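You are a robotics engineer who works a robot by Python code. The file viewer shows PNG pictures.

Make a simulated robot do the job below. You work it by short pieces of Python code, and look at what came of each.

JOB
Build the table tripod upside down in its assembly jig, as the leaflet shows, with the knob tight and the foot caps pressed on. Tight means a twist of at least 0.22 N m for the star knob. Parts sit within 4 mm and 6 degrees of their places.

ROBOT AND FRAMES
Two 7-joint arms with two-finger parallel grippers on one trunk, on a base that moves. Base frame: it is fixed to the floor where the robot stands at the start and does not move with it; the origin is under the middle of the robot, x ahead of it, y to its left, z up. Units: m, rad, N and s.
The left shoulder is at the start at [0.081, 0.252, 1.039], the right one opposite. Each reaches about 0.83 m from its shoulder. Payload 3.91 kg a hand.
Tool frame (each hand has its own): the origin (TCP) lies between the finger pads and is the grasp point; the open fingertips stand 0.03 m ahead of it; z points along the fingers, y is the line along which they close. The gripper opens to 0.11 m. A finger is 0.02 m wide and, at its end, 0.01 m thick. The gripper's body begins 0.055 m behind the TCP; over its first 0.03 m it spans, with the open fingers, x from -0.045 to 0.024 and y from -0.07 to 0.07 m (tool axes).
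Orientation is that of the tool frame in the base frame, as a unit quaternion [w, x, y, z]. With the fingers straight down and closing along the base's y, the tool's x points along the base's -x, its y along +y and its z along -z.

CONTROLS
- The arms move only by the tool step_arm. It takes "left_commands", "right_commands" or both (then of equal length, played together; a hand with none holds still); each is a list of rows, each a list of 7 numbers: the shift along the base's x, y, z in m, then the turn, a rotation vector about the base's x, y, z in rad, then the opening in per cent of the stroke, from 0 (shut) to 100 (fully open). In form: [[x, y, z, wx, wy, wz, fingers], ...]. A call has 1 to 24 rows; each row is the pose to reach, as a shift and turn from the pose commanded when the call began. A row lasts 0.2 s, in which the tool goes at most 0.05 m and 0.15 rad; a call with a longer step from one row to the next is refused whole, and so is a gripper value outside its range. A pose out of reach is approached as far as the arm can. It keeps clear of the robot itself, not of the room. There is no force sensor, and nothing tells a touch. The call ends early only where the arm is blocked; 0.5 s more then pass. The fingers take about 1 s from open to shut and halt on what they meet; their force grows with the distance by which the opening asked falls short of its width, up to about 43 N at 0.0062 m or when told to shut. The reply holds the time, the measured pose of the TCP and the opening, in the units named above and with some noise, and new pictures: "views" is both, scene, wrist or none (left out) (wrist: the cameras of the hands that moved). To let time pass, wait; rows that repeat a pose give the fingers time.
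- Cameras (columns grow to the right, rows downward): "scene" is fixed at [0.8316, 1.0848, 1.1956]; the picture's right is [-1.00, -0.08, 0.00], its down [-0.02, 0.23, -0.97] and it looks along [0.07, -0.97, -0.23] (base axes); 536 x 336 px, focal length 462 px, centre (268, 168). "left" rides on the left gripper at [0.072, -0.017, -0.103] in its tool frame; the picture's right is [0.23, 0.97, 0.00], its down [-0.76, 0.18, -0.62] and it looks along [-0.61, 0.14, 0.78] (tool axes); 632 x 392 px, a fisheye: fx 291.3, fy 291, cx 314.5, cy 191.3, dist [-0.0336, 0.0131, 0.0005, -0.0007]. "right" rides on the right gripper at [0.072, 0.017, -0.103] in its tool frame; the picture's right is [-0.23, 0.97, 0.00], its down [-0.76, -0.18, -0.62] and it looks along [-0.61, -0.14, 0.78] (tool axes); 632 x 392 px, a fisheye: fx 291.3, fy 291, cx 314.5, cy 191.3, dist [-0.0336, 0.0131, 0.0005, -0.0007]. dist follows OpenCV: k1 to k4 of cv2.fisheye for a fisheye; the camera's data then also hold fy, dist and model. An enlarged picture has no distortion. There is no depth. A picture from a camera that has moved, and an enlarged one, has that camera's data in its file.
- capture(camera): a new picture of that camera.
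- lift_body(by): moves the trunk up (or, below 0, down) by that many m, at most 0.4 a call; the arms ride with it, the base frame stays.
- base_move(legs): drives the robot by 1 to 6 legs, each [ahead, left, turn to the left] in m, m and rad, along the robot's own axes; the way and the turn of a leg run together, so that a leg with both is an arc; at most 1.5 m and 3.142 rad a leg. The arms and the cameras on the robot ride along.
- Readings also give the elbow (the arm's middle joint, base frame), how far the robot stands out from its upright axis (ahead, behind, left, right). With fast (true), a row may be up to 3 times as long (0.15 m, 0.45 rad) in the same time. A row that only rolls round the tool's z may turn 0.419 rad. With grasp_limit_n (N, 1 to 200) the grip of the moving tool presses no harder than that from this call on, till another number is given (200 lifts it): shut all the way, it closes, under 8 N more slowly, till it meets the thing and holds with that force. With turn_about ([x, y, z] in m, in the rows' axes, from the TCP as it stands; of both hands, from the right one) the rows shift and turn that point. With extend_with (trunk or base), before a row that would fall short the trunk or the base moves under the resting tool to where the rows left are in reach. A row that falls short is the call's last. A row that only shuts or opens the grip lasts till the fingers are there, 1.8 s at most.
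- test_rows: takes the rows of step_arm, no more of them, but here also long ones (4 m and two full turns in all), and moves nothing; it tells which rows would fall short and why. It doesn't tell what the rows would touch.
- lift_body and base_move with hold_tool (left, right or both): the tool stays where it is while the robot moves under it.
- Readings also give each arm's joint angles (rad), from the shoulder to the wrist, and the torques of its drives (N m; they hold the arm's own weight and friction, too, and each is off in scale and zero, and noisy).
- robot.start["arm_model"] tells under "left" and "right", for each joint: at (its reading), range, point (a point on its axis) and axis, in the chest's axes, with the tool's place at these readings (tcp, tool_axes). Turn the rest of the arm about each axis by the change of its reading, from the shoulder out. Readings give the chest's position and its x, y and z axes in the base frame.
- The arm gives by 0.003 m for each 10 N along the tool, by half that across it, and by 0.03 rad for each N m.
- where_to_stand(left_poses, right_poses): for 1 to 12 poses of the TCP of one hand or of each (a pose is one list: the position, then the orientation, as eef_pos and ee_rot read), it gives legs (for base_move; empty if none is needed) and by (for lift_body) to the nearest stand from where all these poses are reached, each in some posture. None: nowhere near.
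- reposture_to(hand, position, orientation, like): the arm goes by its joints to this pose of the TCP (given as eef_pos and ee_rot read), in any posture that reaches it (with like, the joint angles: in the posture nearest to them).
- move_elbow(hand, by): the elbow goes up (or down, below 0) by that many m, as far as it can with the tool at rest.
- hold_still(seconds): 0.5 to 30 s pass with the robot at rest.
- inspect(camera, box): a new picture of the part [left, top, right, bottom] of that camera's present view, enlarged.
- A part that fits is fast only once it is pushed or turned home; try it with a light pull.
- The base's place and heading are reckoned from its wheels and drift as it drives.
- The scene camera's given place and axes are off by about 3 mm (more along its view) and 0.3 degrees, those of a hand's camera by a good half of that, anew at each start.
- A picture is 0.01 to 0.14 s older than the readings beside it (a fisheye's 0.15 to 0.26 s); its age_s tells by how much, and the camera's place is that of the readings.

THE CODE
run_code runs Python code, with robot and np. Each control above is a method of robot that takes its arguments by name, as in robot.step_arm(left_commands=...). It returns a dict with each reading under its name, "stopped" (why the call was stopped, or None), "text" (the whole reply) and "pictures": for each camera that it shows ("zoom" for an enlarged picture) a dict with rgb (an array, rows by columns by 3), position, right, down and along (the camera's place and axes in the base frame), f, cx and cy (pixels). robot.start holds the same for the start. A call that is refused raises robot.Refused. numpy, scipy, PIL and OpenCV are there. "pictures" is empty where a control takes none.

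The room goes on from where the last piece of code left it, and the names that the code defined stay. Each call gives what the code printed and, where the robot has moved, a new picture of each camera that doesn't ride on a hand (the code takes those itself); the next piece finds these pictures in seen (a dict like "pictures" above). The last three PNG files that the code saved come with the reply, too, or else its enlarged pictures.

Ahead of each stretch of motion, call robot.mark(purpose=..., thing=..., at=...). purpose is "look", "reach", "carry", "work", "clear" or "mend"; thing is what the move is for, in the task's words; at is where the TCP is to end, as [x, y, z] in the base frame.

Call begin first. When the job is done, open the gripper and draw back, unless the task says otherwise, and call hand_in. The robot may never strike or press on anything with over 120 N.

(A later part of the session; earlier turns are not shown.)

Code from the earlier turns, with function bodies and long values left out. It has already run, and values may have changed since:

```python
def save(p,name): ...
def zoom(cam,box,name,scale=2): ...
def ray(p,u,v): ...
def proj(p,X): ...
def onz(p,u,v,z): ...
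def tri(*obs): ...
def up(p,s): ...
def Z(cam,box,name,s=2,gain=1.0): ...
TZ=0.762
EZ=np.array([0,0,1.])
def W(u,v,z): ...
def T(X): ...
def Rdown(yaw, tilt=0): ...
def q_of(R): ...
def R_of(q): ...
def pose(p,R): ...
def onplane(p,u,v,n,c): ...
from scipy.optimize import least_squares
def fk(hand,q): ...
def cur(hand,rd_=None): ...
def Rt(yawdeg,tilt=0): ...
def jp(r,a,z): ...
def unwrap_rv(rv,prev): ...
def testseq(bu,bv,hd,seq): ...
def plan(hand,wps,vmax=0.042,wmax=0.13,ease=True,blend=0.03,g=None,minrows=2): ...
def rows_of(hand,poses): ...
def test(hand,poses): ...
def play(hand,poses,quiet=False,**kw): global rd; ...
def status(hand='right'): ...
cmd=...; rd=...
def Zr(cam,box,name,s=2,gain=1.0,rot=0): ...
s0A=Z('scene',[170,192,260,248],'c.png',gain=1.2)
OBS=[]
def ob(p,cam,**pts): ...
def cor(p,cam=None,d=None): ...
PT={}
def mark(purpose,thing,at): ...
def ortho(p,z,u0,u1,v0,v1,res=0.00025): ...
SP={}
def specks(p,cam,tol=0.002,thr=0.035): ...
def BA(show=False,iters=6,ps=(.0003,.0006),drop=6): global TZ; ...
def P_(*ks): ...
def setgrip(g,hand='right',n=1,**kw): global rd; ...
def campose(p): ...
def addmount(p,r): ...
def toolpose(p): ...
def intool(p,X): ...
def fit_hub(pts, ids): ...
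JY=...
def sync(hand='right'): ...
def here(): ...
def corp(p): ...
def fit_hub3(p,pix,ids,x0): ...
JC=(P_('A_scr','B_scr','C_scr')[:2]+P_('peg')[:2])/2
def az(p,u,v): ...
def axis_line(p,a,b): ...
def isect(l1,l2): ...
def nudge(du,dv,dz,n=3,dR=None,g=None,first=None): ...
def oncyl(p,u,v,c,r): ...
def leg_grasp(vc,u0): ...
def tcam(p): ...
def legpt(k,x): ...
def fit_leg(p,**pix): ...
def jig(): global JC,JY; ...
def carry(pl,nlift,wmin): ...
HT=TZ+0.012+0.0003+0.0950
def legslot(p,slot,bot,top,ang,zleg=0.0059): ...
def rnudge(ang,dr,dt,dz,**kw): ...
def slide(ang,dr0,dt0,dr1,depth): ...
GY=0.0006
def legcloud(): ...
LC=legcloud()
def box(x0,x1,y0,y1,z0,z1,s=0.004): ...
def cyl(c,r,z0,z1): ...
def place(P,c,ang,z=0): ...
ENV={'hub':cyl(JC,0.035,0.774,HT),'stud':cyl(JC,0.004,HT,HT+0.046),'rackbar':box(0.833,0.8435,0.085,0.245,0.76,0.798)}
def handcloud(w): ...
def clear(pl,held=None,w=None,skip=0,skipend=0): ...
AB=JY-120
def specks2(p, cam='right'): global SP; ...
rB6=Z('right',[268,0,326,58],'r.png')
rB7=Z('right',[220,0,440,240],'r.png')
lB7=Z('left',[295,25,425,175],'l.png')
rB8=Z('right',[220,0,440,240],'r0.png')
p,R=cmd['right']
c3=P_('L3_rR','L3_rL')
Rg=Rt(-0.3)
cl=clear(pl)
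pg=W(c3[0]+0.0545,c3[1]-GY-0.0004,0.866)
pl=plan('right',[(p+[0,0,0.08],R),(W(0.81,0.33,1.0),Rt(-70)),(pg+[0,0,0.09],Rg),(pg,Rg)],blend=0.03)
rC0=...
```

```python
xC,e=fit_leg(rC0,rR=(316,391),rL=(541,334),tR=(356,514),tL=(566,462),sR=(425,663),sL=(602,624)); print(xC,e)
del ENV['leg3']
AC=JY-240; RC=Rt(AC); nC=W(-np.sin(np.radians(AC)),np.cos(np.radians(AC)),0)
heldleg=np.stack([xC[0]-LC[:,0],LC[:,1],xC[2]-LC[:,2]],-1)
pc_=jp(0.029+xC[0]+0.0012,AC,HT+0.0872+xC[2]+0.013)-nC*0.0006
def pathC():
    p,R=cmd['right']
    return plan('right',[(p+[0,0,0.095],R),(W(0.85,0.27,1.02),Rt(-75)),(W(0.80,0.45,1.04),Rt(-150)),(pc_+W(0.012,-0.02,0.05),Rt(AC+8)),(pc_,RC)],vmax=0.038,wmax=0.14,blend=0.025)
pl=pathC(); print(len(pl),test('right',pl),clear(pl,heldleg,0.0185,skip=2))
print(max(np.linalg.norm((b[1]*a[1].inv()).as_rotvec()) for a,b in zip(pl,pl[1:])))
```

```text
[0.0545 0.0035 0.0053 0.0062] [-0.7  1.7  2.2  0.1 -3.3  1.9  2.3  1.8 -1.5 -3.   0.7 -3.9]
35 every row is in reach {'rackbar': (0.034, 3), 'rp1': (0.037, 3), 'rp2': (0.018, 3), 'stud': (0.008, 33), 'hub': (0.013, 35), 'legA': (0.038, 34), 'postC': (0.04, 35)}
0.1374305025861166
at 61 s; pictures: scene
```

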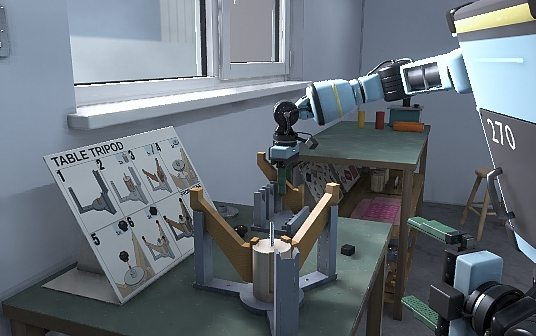

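```python
def pathC():
    p,R=cmd['right']
    return plan('right',[(p+[0,0,0.095],R),(W(0.85,0.27,1.02),Rt(-75)),(W(0.80,0.45,1.04),Rt(-150)),(pc_+W(0.003,-0.005,0.06),Rt(AC+5)),(pc_,RC)],vmax=0.038,wmax=0.142,blend=0.022)
pl=pathC(); cl=clear(pl,heldleg,0.0185,skip=2); print(len(pl),cl)
if min(v[0] for v in cl.values())>=0.012:
    mark('reach','third leg',cmd['right'][0]+W(0,0.002,0))
    p,R=cmd['right']; d=W(0,0.0023,0.0008)
    play('right',[(p+d,R,30),(p+d,R,0),(p+d,R,0)])
    if rd['right_gripper_width']>0.016 and rd['right_gripper_width']<0.0195:
        pl=pathC(); mark('carry','third leg',jp(0.084,AC,0.885))
        play('right',pl)
        rC3=Z('right',[220,0,440,240],'r.png'); rC3['cam']='right'; addmount(rC3,rd); print(T(toolpose(rC3)[0]))
        rC4=Z('right',[268,0,326,58],'r2.png'); rC4['cam']='right'
```

```text
35 {'rackbar': (0.034, 3), 'rp1': (0.038, 3), 'rp2': (0.018, 3), 'stud': (0.022, 34), 'hub': (0.013, 35), 'postC': (0.04, 35)}
t=61.5 right T[0.8991 0.1068 0.8649] err_mm[ 0.7 -0.9 -1.9] rot_deg[0.08 0.24 0.19] w=0.0181 q=[1.536, 1.248, -1.452, 1.356, -1.637, 1.293, -2.738] tau=[11.64, 5.94, 5.77, 0.72, 0.0, -0.09, -0.02] elbowT[0.6165 0.019  1.1434]
t=69.4 right T[0.7251 0.6312 0.9746] err_mm[-0.2  1.5  0.6] rot_deg[ 0.06 -0.15  0.42] w=0.0181 q=[1.78, 0.239, -1.48, 1.662, -1.71, 1.637, 2.751] tau=[15.71, -0.08, 7.04, 1.6, -0.03, -0.12, -0.07] elbowT[0.7388 0.3201 1.1494]
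[0.7259 0.6297 0.9745]
at 69 s; pictures: scene, r.png, r2.png
```

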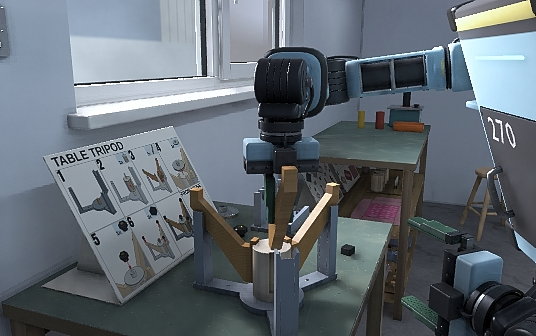

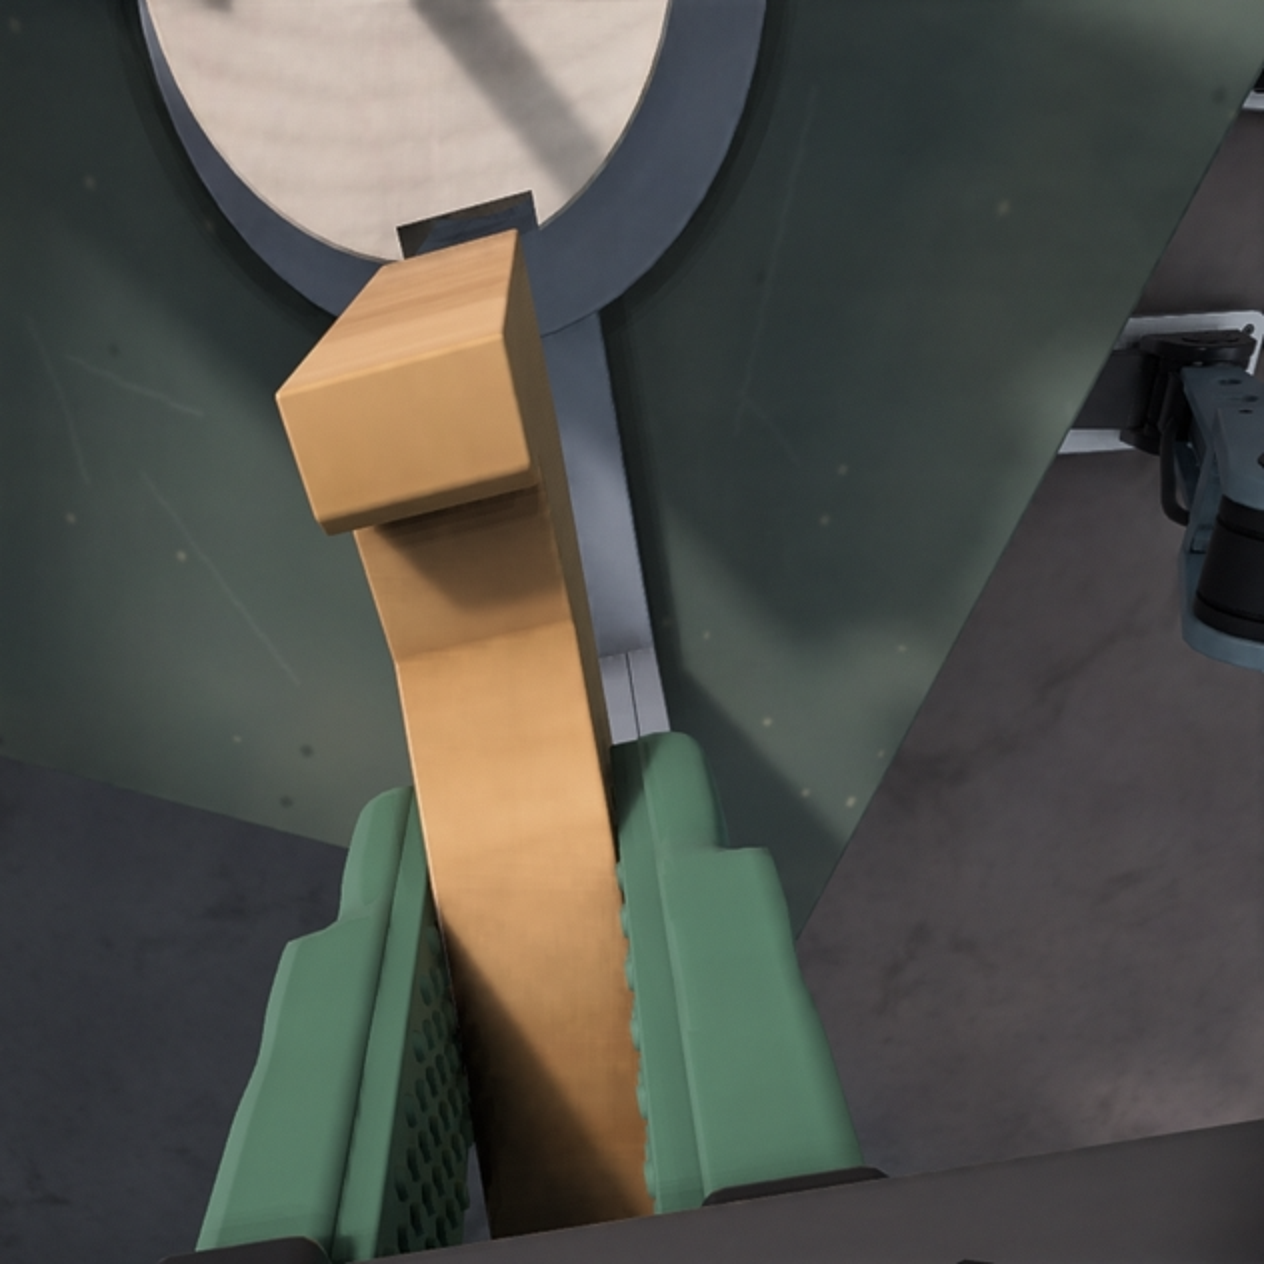

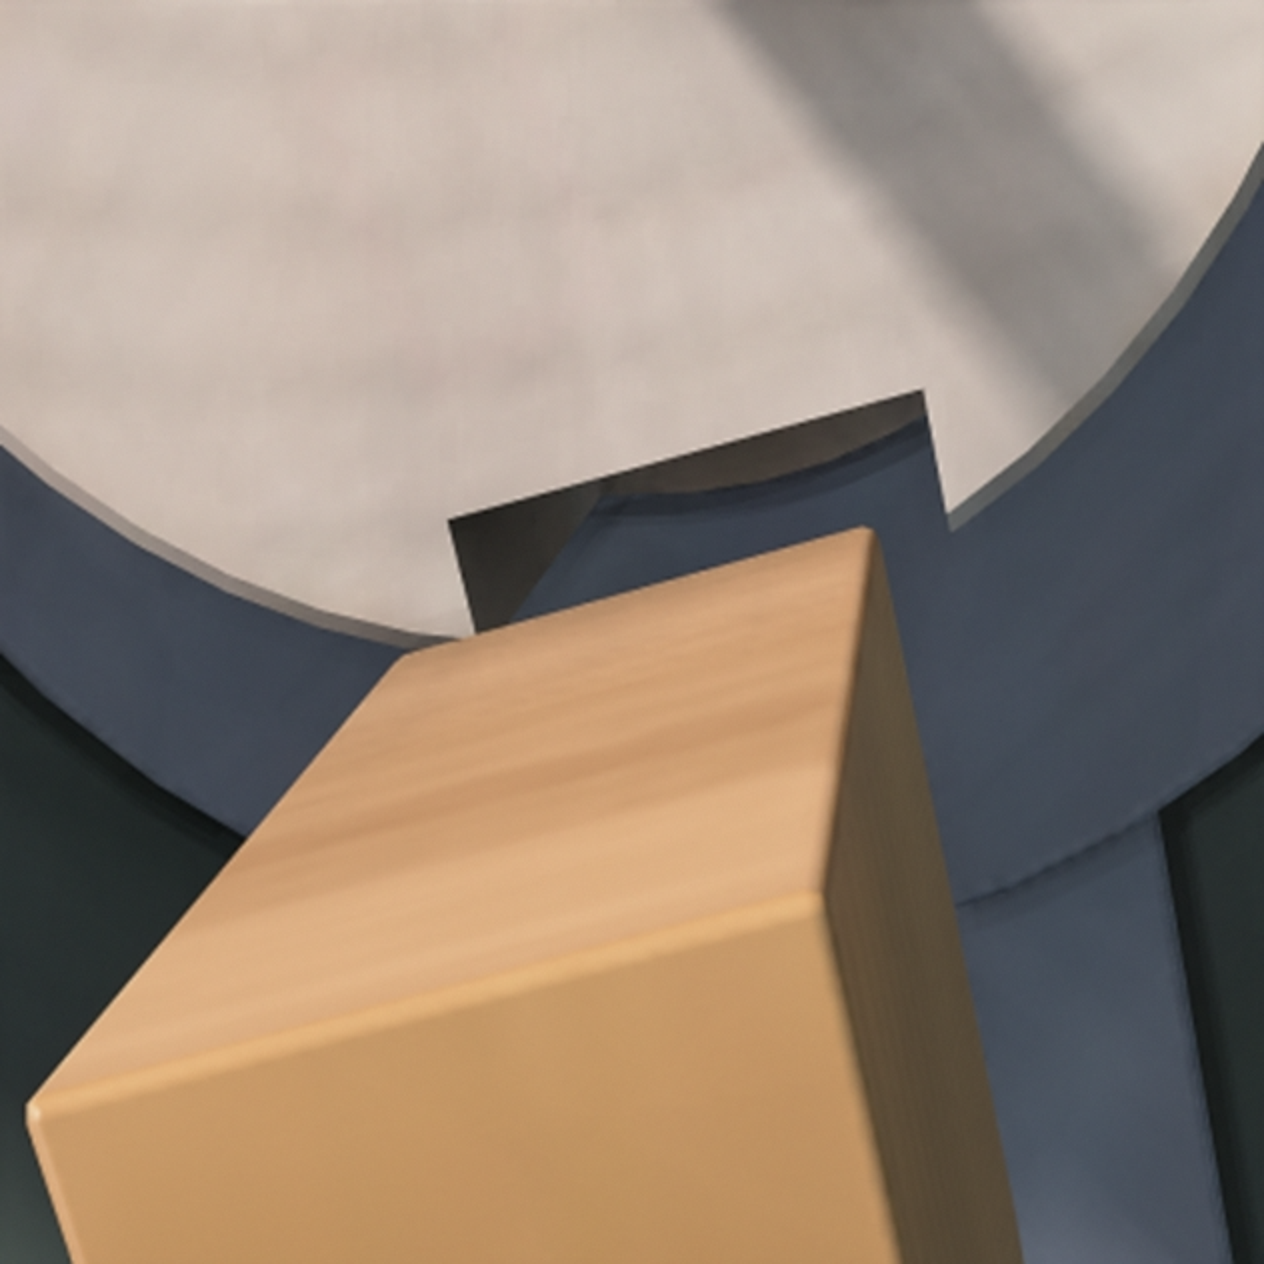

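```python
legslot(rC4,[(447,520),(923,389)],[(400,657),(875,524)],[(23,1106),(823,892)],AC,zleg=0.0052)
print(specks2(rC3))
```

```text
TCP [84.3954 -1.2076] 0.974535501063894 gap 0.013654157923735588 rot [-0.0275 -0.1793  0.3744]
slot mid [26.25  0.25] w 19.91 skew deg 0.06
bot mid [29.22 -1.65] w 18.89 skew deg 0.46
top mid [29.12 -1.16] w 18.69 skew deg 0.46
(6, 10, array([-4.5,  0.8]))
at 69 s; pictures: none, as the robot has not moved
```

```python
OBS[:]=[o for o in OBS if o[0] is not rC3]
rnudge(AC,-0.0019,0.0015,-0.0105,n=3,first=2,dR=-np.radians(0.4)*EZ)
rC6=Z('right',[268,0,326,58],'r.png'); rC6['cam']='right'; addmount(rC6,rd)
```

```text
t=70.4 right T[0.726  0.6272 0.9636] err_mm[ 1.1 -0.1  0.1] rot_deg[ 0.11 -0.04  0.25] w=0.0181 q=[1.765, 0.25, -1.492, 1.67, -1.728, 1.623, 2.758] tau=[15.46, -0.55, 7.21, 0.77, -0.02, -0.13, 0.0] elbowT[0.7341 0.3188 1.1453]
at 70 s; pictures: scene, r.png
```

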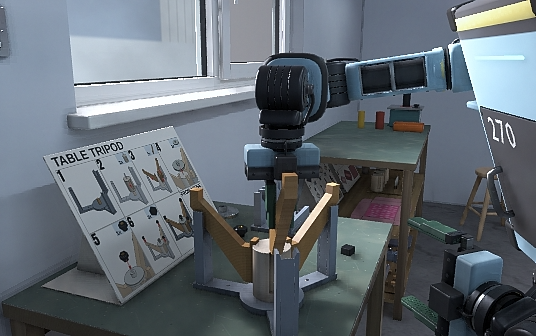

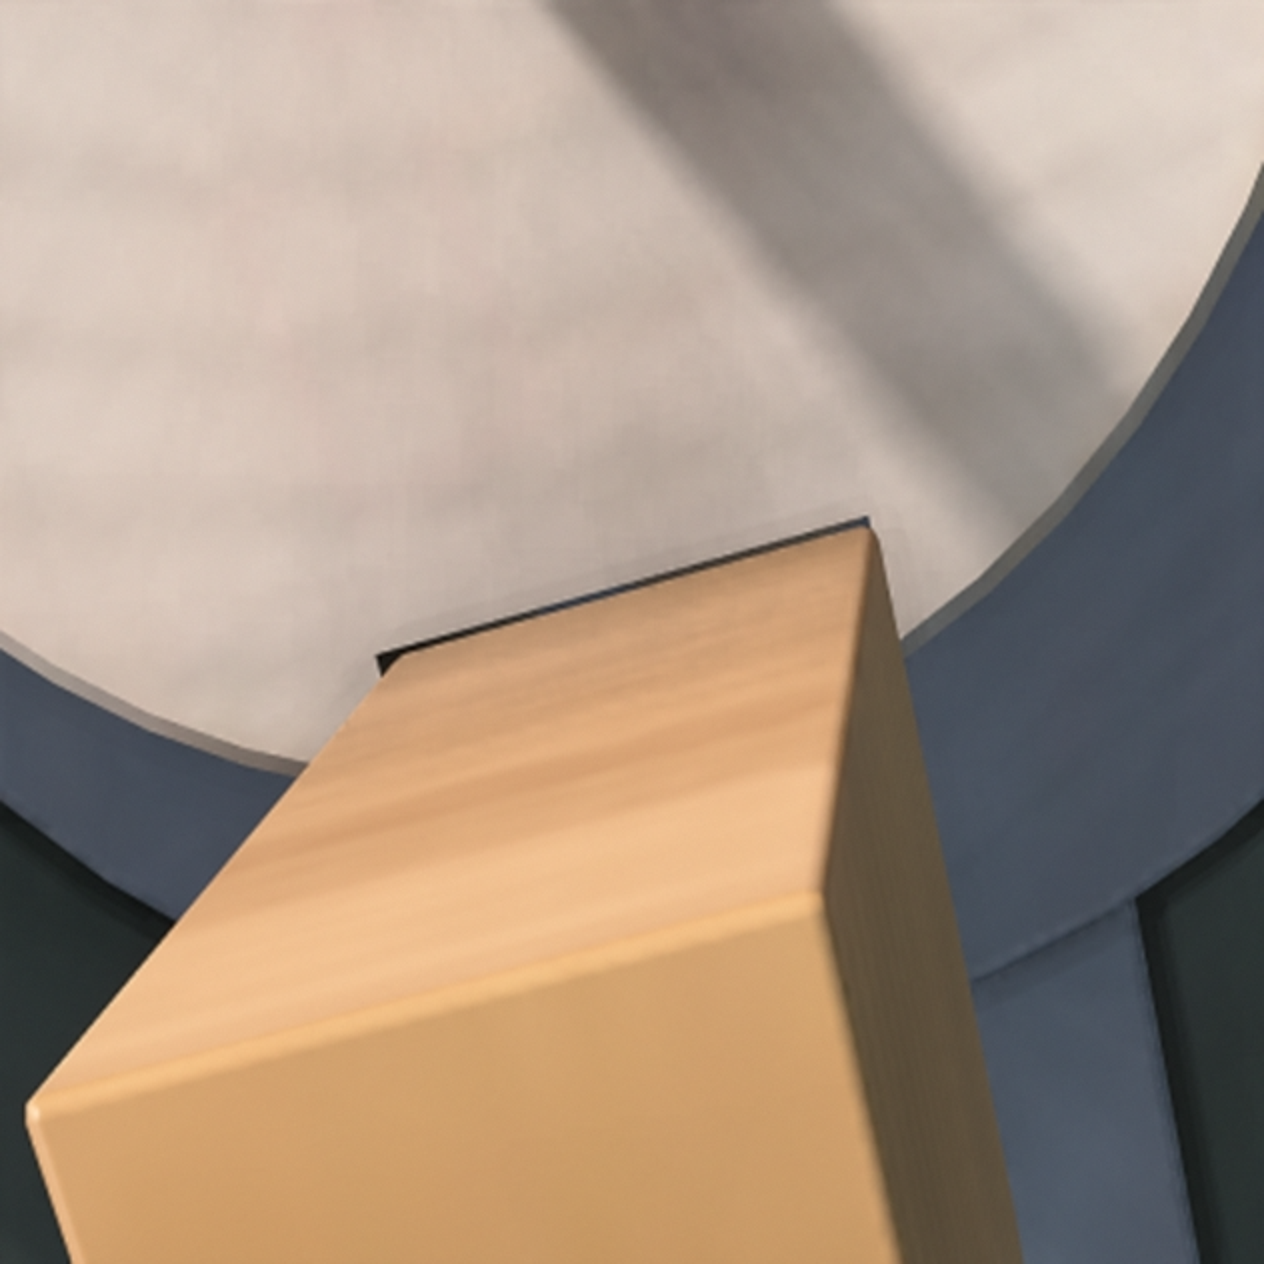

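```python
legslot(rC6,[(375,655),(868,515)],[(400,657),(875,524)],[(23,1106),(823,892)],AC,zleg=0.0052)
rnudge(AC,0.0010,-0.0007,-0.001,n=1)
rC7=Z('right',[268,0,326,58],'r.png'); rC7['cam']='right'; addmount(rC7,rd)
```

```text
TCP [81.3708 -0.0126] 0.9647059385196992 gap 0.0038245953795407184 rot [-0.0044 -0.1458 -0.058 ]
slot mid [26.22 -0.96] w 20.07 skew deg 0.19
bot mid [26.2  -0.02] w 18.89 skew deg 0.03
top mid [26.05  0.45] w 18.69 skew deg 0.03
t=71.1 right T[0.7261 0.6278 0.9629] err_mm[ 1.1 -0.7  0.4] rot_deg[ 0.11 -0.04  0.25] w=0.0181 q=[1.763, 0.246, -1.492, 1.663, -1.728, 1.623, 2.754] tau=[15.45, -1.85, 6.86, 0.9, -0.11, -0.24, -0.05] elbowT[0.7359 0.3187 1.1411]
at 71 s; pictures: scene, r.png
```

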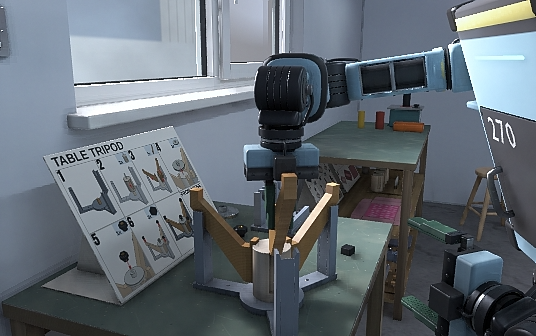

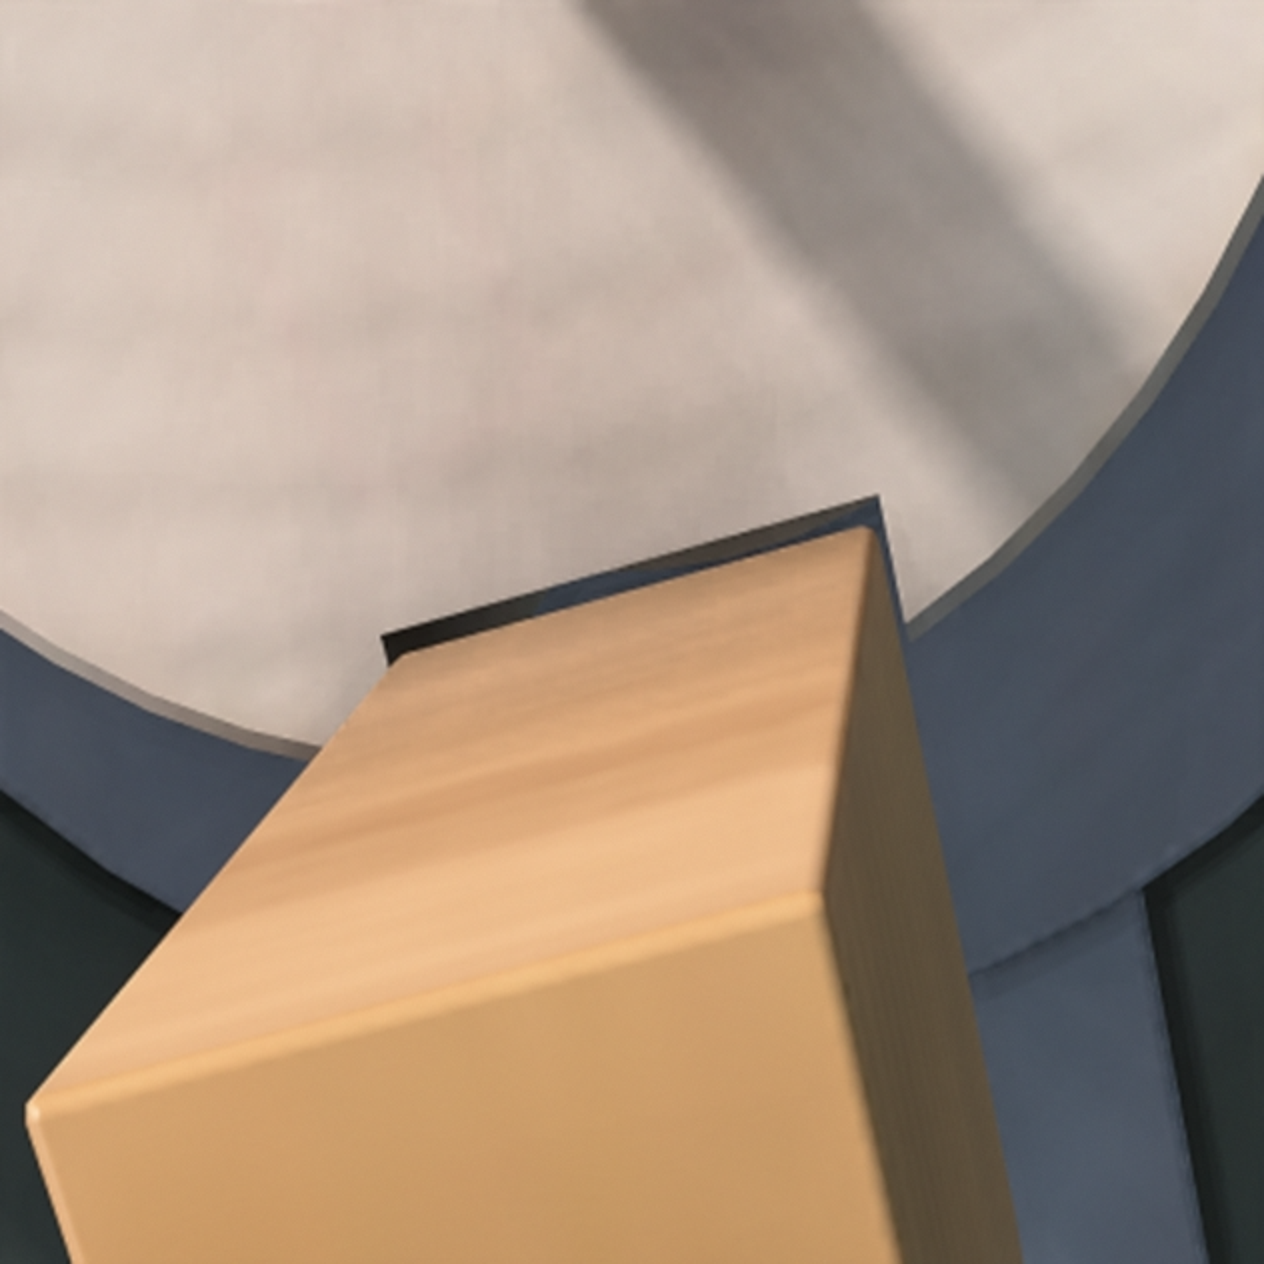

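```python
slide(AC,0.0002,-0.0003,-0.0009,0.0795)
rC8=Z('right',[220,0,440,240],'r.png'); rC8['cam']='right'; addmount(rC8,rd); print(T(toolpose(rC8)[0]))
lC8=Z('left',[285,100,425,225],'l.png'); lC8['cam']='left'
```

```text
t=73.6 right T[0.7268 0.6272 0.8824] err_mm[ 1.2 -0.8 -0.6] rot_deg[ 0.06 -0.15  0.25] w=0.0181 q=[1.644, 0.239, -1.574, 1.606, -1.854, 1.508, 2.723] tau=[15.19, -0.07, 6.39, 1.78, -0.07, 0.4, -0.01] elbowT[0.7277 0.32   1.1047]
[0.7263 0.627  0.8832]
at 74 s; pictures: scene, r.png, l.png
```

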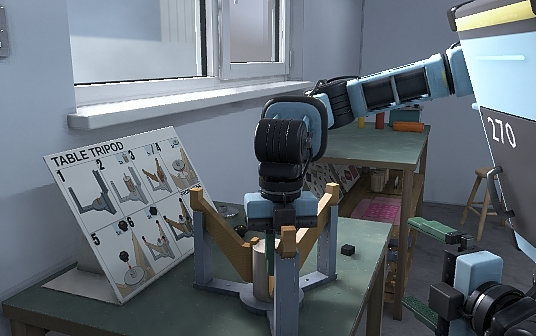

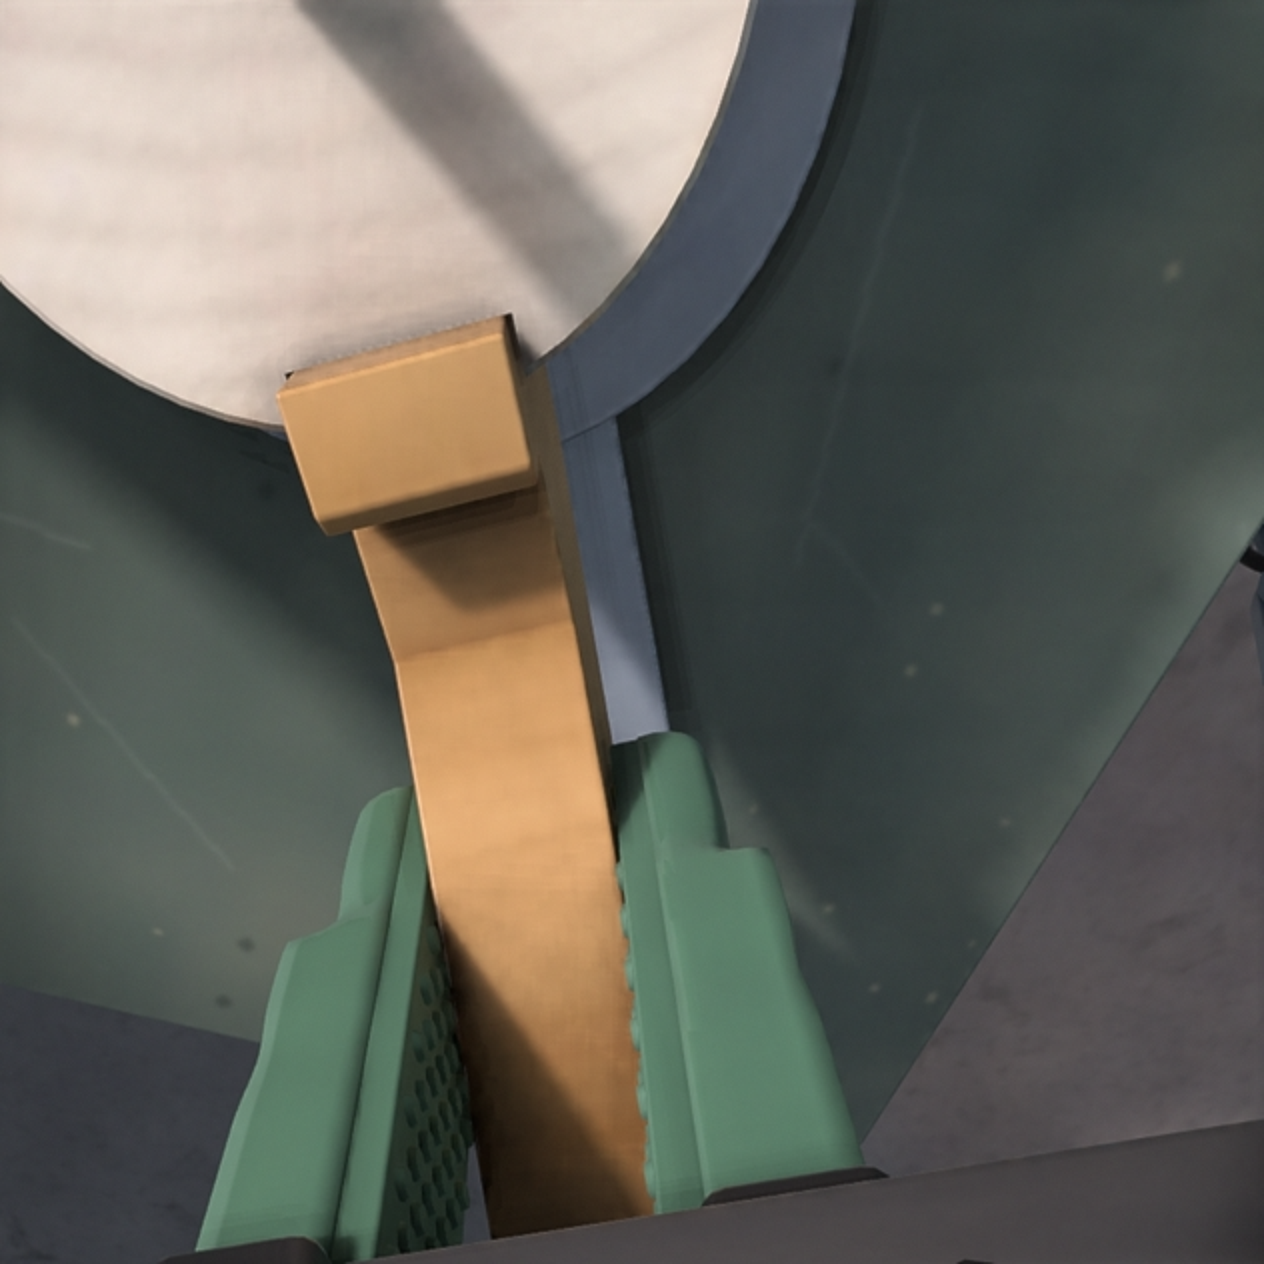

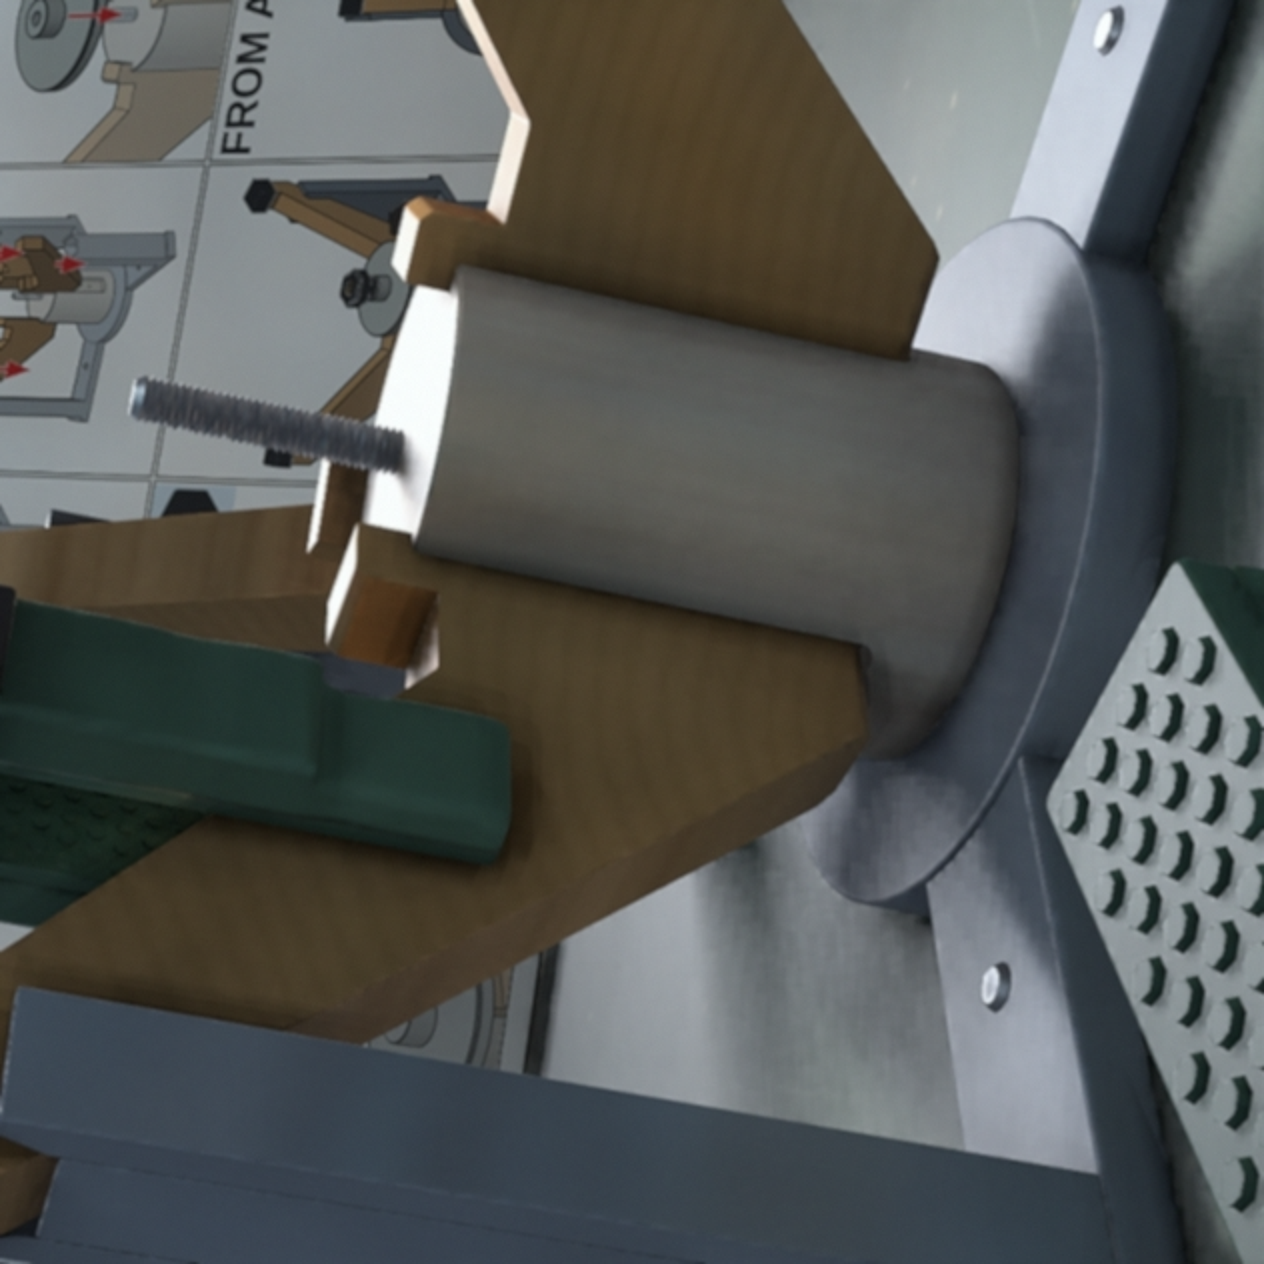

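```python
mark('clear','third leg',cmd['right'][0]+[0,0,0.08])
setgrip(38)
rC9=Z('right',[220,0,440,240],'r.png'); rC9['cam']='right'; addmount(rC9,rd); print(T(toolpose(rC9)[0]))
print(specks2(rC9),specks2(rC3))
pc=cor(s0A,'scene')
def circ_fit():
    # centre u,v, plate radius, heights
    def f(x):
        c=W(x[0],x[1],0); o=pc['position']; d=(c-o)*[1,1,0]; d/=np.linalg.norm(d); s=np.array([d[1],-d[0],0]); r=[]
        r.append(proj(pc,c+[0,0,x[3]])-(631,173))
        r.append([proj(pc,c+s*x[2]+[0,0,x[4]])[0]-817])
        r.append([proj(pc,c-d*x[2]+[0,0,TZ])[1]-321])
        r.append([proj(pc,c-d*x[2]+[0,0,x[4]])[1]-289])
        r.append([proj(pc,c+d*x[2]+[0,0,x[4]])[1]-172])
        r.append([proj(pc,c+s*x[5]+[0,0,x[3]])[0]-681]); r.append([proj(pc,c-d*x[5]+[0,0,x[4]])[1]-241])
        return np.concatenate(r)
    s=least_squares(f,[1.06,0.156,0.043,0.785,0.772,0.011],x_scale=1e-3); return s.x,s.fun
print(circ_fit(),TZ)
lS=Z('left',[215,120,295,200],'l.png'); sS=Z('scene',[50,90,140,146],'s.png')
```

```text
t=74.1 right T[0.7261 0.6265 0.8826] err_mm[ 0.5 -1.5 -0.4] rot_deg[ 0.06 -0.15  0.25] w=0.0414 q=[1.642, 0.239, -1.576, 1.604, -1.854, 1.508, 2.721] tau=[15.55, -1.23, 6.06, 1.9, -0.04, 0.03, 0.0] elbowT[0.7277 0.32   1.1047]
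[0.7266 0.6277 0.883 ]
('few', np.int64(2)) (8, 10, array([-4.5,  0.8]))
(array([1.072 , 0.148 , 0.0448, 0.7833, 0.7693, 0.0118]), array([ 0.807 , -0.0041, -0.135 ,  0.    , -0.7784, -1.3354, -0.674 ,
        2.0843])) 0.7611890505858151
at 74 s; pictures: scene, r.png, l.png, s.png
```

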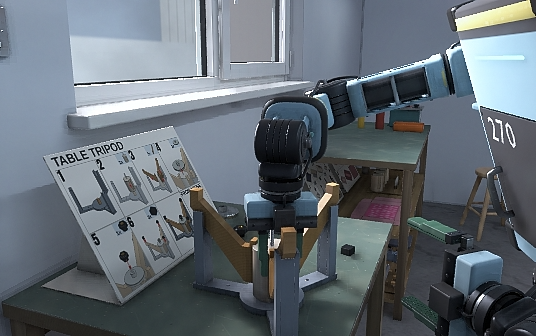

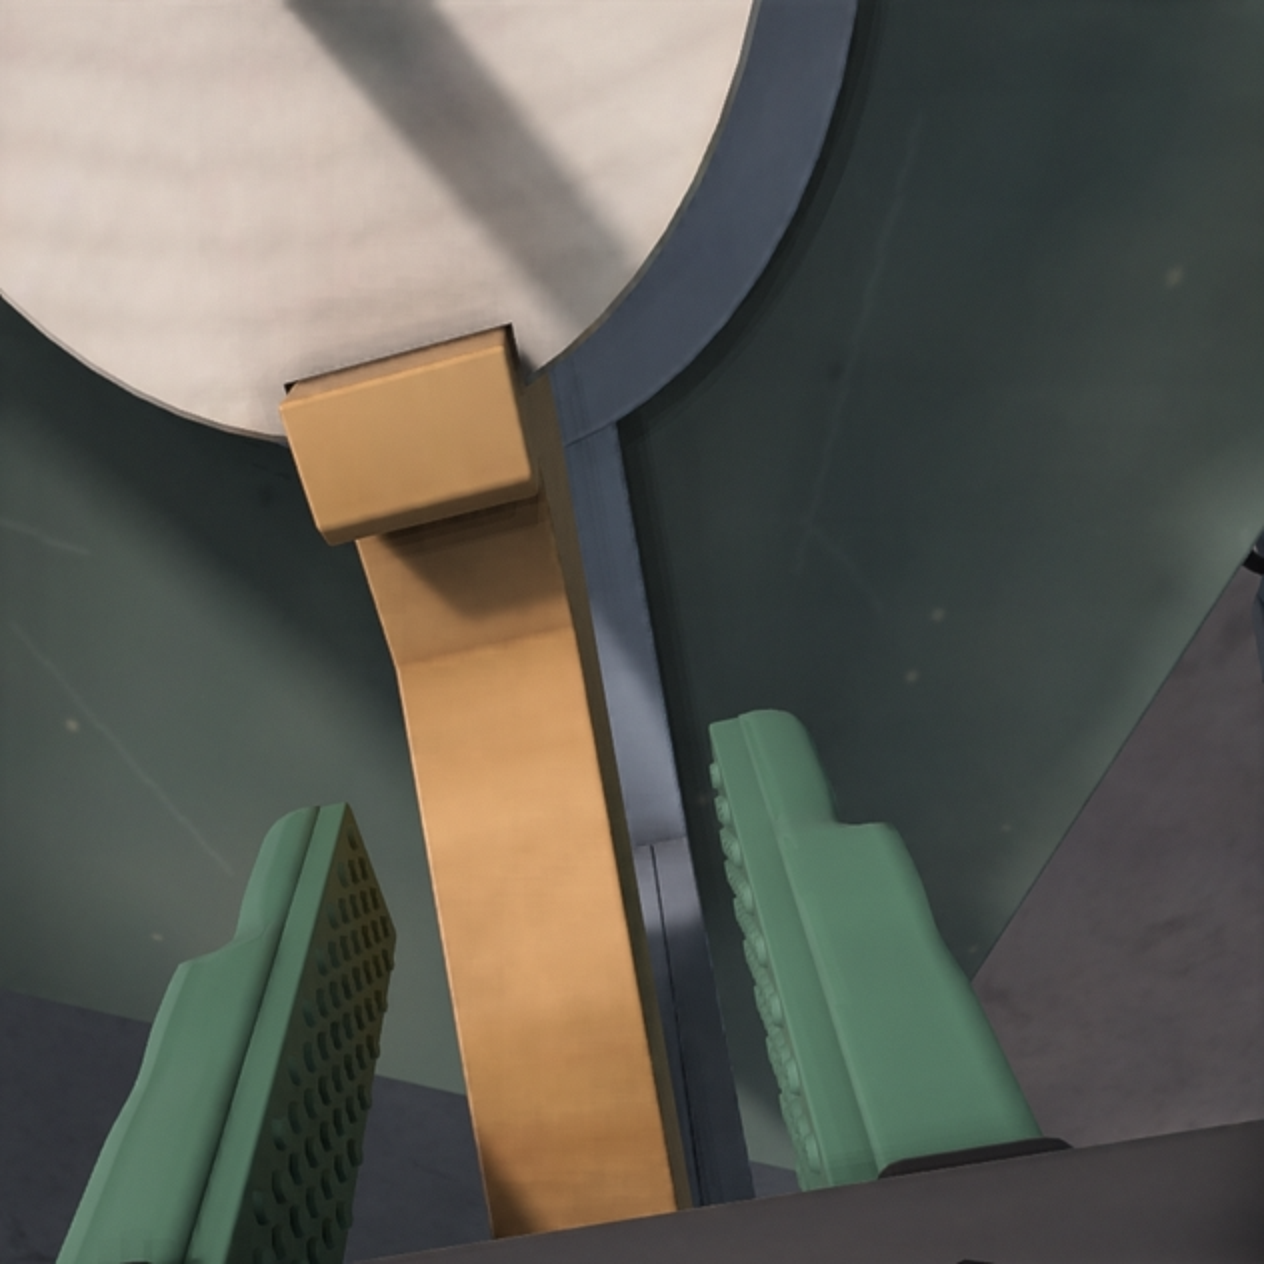

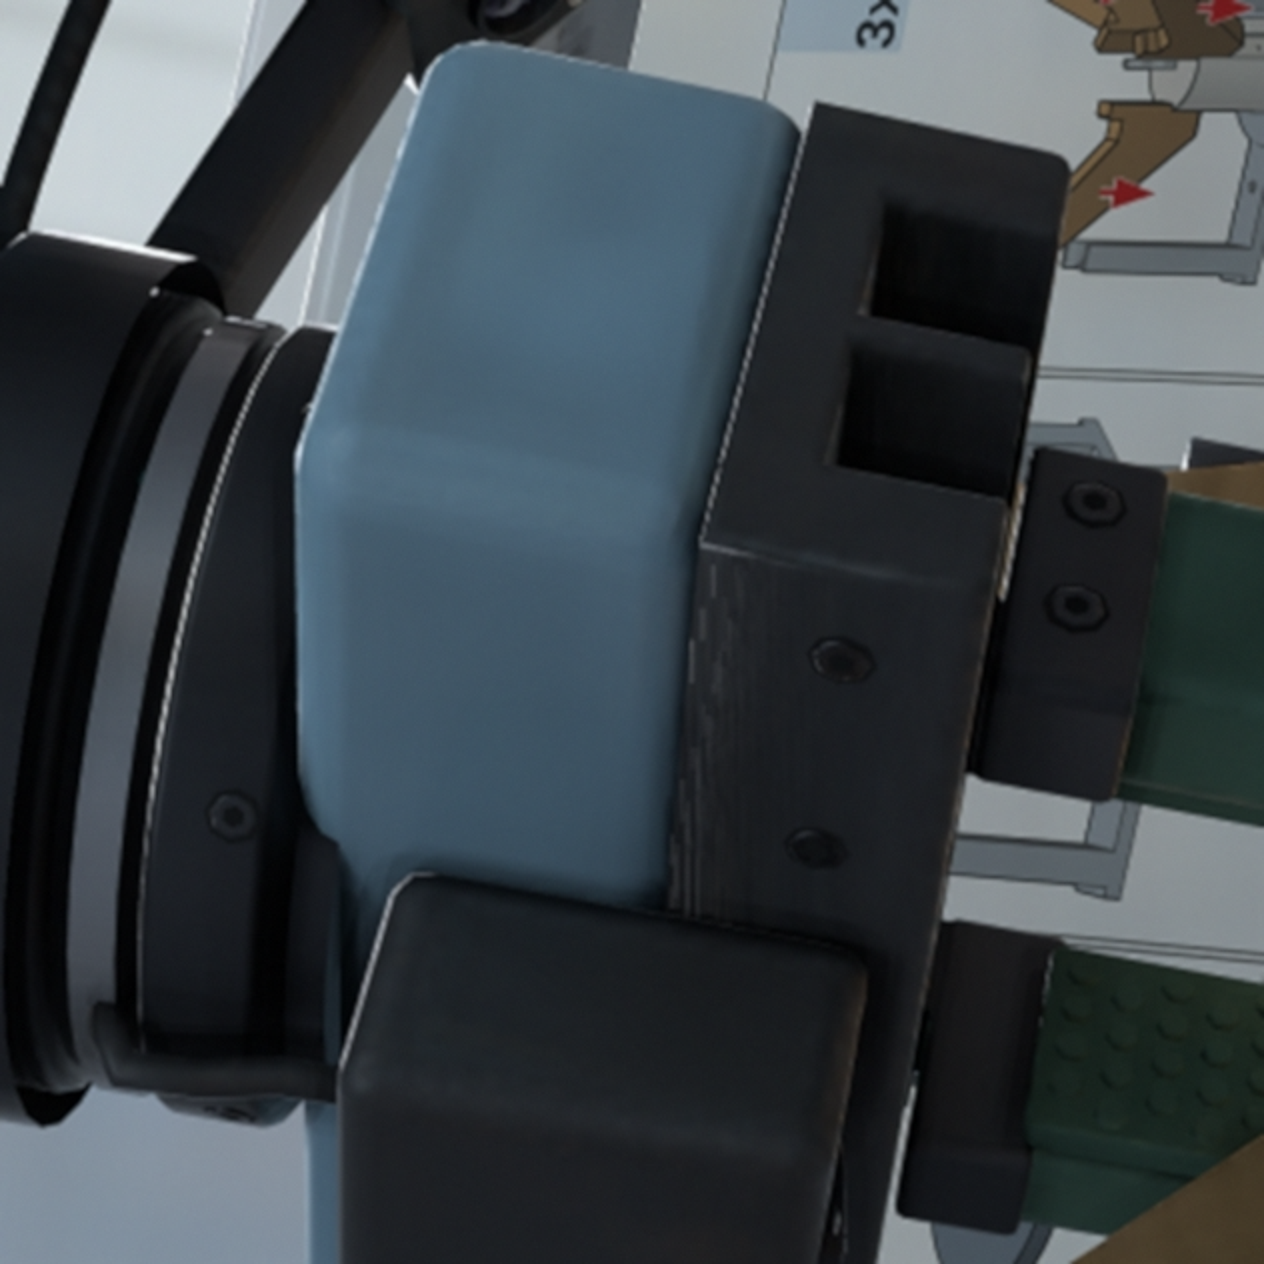

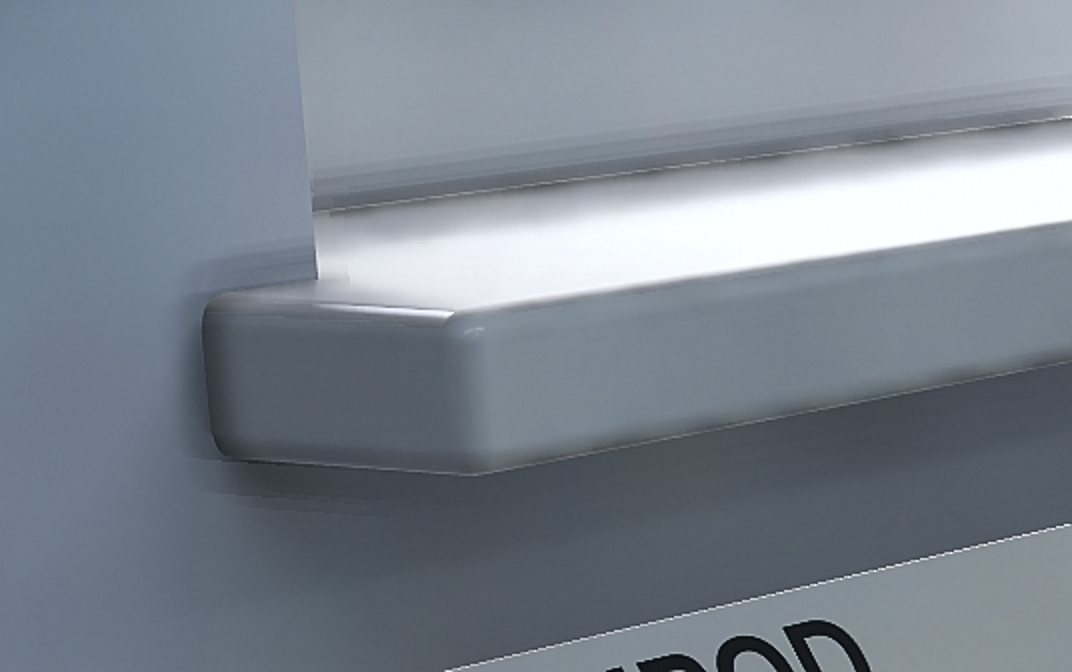

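```python
OBS[:]=[o for o in OBS if o[0] is not rC3 and o[0] is not rC9]
def refresh():
    from collections import Counter
    cnt=Counter(k for _,k,_,_ in OBS); last={k:(p,u,v) for p,k,u,v in OBS}
    for k in list(SP):
        if cnt[k]==0: SP[k]=np.array([9.,9.,9.]); PT.pop(k,None)
        elif cnt[k]==1: p,u,v=last[k]; SP[k]=onz(corp(p),u,v,TZ); PT.pop(k,None)
refresh()
print(specks2(rC3),specks2(rC9),specks2(rC8))
BA(ps=(.0008,.0008)); jig(); refresh()
ENV['legC']=place(LC+[0.029,0,0],JC,AC,0.877)
ENV['leaflet']=np.array([(1.0+0.62*h,v,TZ+0.78*h) for h in np.arange(0,0.3,0.005) for v in np.arange(0.25,0.68,0.005)])
DC=np.array([1.072,0.148]); DTOP=0.7693
def disc_tcp(c,ztop,R,off=0.004,gapz=0.0015):
    zt=R.apply([0,0,1]); xt=R.apply([1,0,0]); h=zt*[1,1,0]; h/=np.linalg.norm(h)
    corner=W(c[0],c[1],ztop+gapz)-h*off
    return corner+xt*0.01-zt*0.03-R.apply([0,GY,0])
RD=Rt(-190,-30); pd=disc_tcp(DC,DTOP,RD); print(T(pd),RD.as_matrix())
p,R=cmd['right']
pl=plan('right',[(p+[0,0,0.085],R),(W(0.84,0.42,1.01),Rt(-215,-10)),(pd+W(-0.03,0.02,0.14),Rt(-192,-28)),(pd+[0,0,0.05],RD,42)],blend=0.03)
print(len(pl),test('right',pl),clear(pl))
pl2=pl+[(pd,RD,42)]; print(test('right',pl2),clear(pl2))
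```

```text
(9, 10, array([-0.8,  1.9])) (5, 5, array([-0.6, -0.3])) (5, 5, array([-0.3,  1.8]))
n 421 median 0.4 worst [(3.7, 'right', 'peg'), (3.3, 'left', 'B_IL'), (3.0, 'left', 'C_OR'), (2.9, 'scene', 'B_IR'), (2.6, 'scene', 'sA_L')] TZ 0.7614 0.0013
scene mm [-11.85  -2.31  -7.85] deg [-0.039  0.021 -0.193] sd [1.14 1.34 1.29]
left mm [-2.12 -0.14  2.9 ] deg [-0.021 -0.149  0.077] sd [1.32 0.8  0.86]
right mm [-0.24  1.76  2.87] deg [ 0.02  -0.014 -0.152] sd [0.3  0.83 1.02]
pose devs [[0.21, 0.3, 0.3, 0.51, -0.68, 0.0], [-0.22, 0.25, 0.85, -0.25, 0.07, 0.08], [-0.44, -0.55, 0.61, -0.25, -0.21, 0.06], [-0.95, 0.46, 0.68, -0.05, 0.08, -0.49], [0.07, 0.01, -0.03, -0.03, -0.02, 0.02], [-0.19, -0.21, -0.6, 0.25, -0.19, -0.17], [-0.13, -0.28, -0.44, 0.27, -0.16, -0.05], [0.24, -0.8, -0.4, -0.03, 0.73, -0.49], [0.14, -0.66, 0.08, 0.18, 0.07, -0.02], [0.09, 0.11, 0.99, -0.17, 0.21, -0.12], [-0.18, 0.31, 0.0, -0.05, -0.03, -0.03], [0.05, -0.17, -1.0, 0.16, -0.2, 0.53], [0.64, 0.32, -0.46, -0.11, 0.18, 0.29], [0.19, 1.33, -0.34, -0.37, 0.02, 0.08], [0.39, -0.83, 0.3, 0.22, 0.05, 0.2], [-0.23, 0.83, 0.54, -0.26, -0.05, -0.03]]
JC [0.7668 0.5554] peg [0.7664 0.5555 0.8099] post top 0.9203101168681789 TZ 0.7614481559331785
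[1.0619 0.1504 0.8018] [[ 0.773  -0.4509  0.4463]
 [-0.3905 -0.8926 -0.2254]
 [ 0.5     0.     -0.866 ]]
20 every row is in reach {'hub': (0.04, 1), 'postC': (0.023, 1), 'legC': (0.012, 2), 'stud': (0.038, 5)}
every row is in reach {'hub': (0.04, 1), 'postC': (0.023, 1), 'legC': (0.012, 2), 'stud': (0.038, 5), 'rp1': (0.036, 21), 'rp2': (0.027, 21), 'leaflet': (0.031, 21)}
at 74 s; pictures: scene
```

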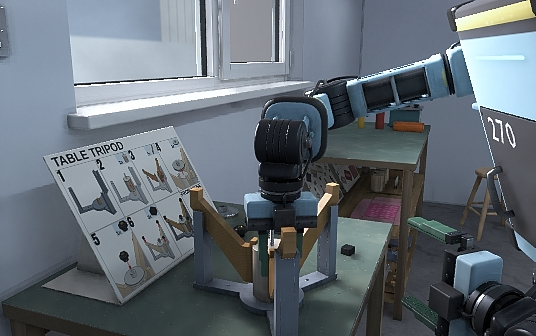

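```python
mark('reach','disc',pd)
play('right',pl)
rD0=Z('right',[220,60,440,260],'r.png'); rD0['cam']='right'; addmount(rD0,rd); print(T(toolpose(rD0)[0]))
sD0=Z('scene',[195,170,285,235],'s.png',gain=1.2); sD0['cam']='scene'
```

```text
t=78.9 right T[1.0641 0.15   0.8533] err_mm[ 2.2 -0.4  1.5] rot_deg[-0.06 -0.02  0.21] w=0.0464 q=[1.597, 0.909, -1.58, 0.932, -1.909, 0.791, 0.67] tau=[15.13, 3.74, 4.67, 0.41, -0.35, -0.59, 0.06] elbowT[0.6871 0.1087 1.1203]
[1.0632 0.1506 0.853 ]
at 79 s; pictures: scene, r.png, s.png
```

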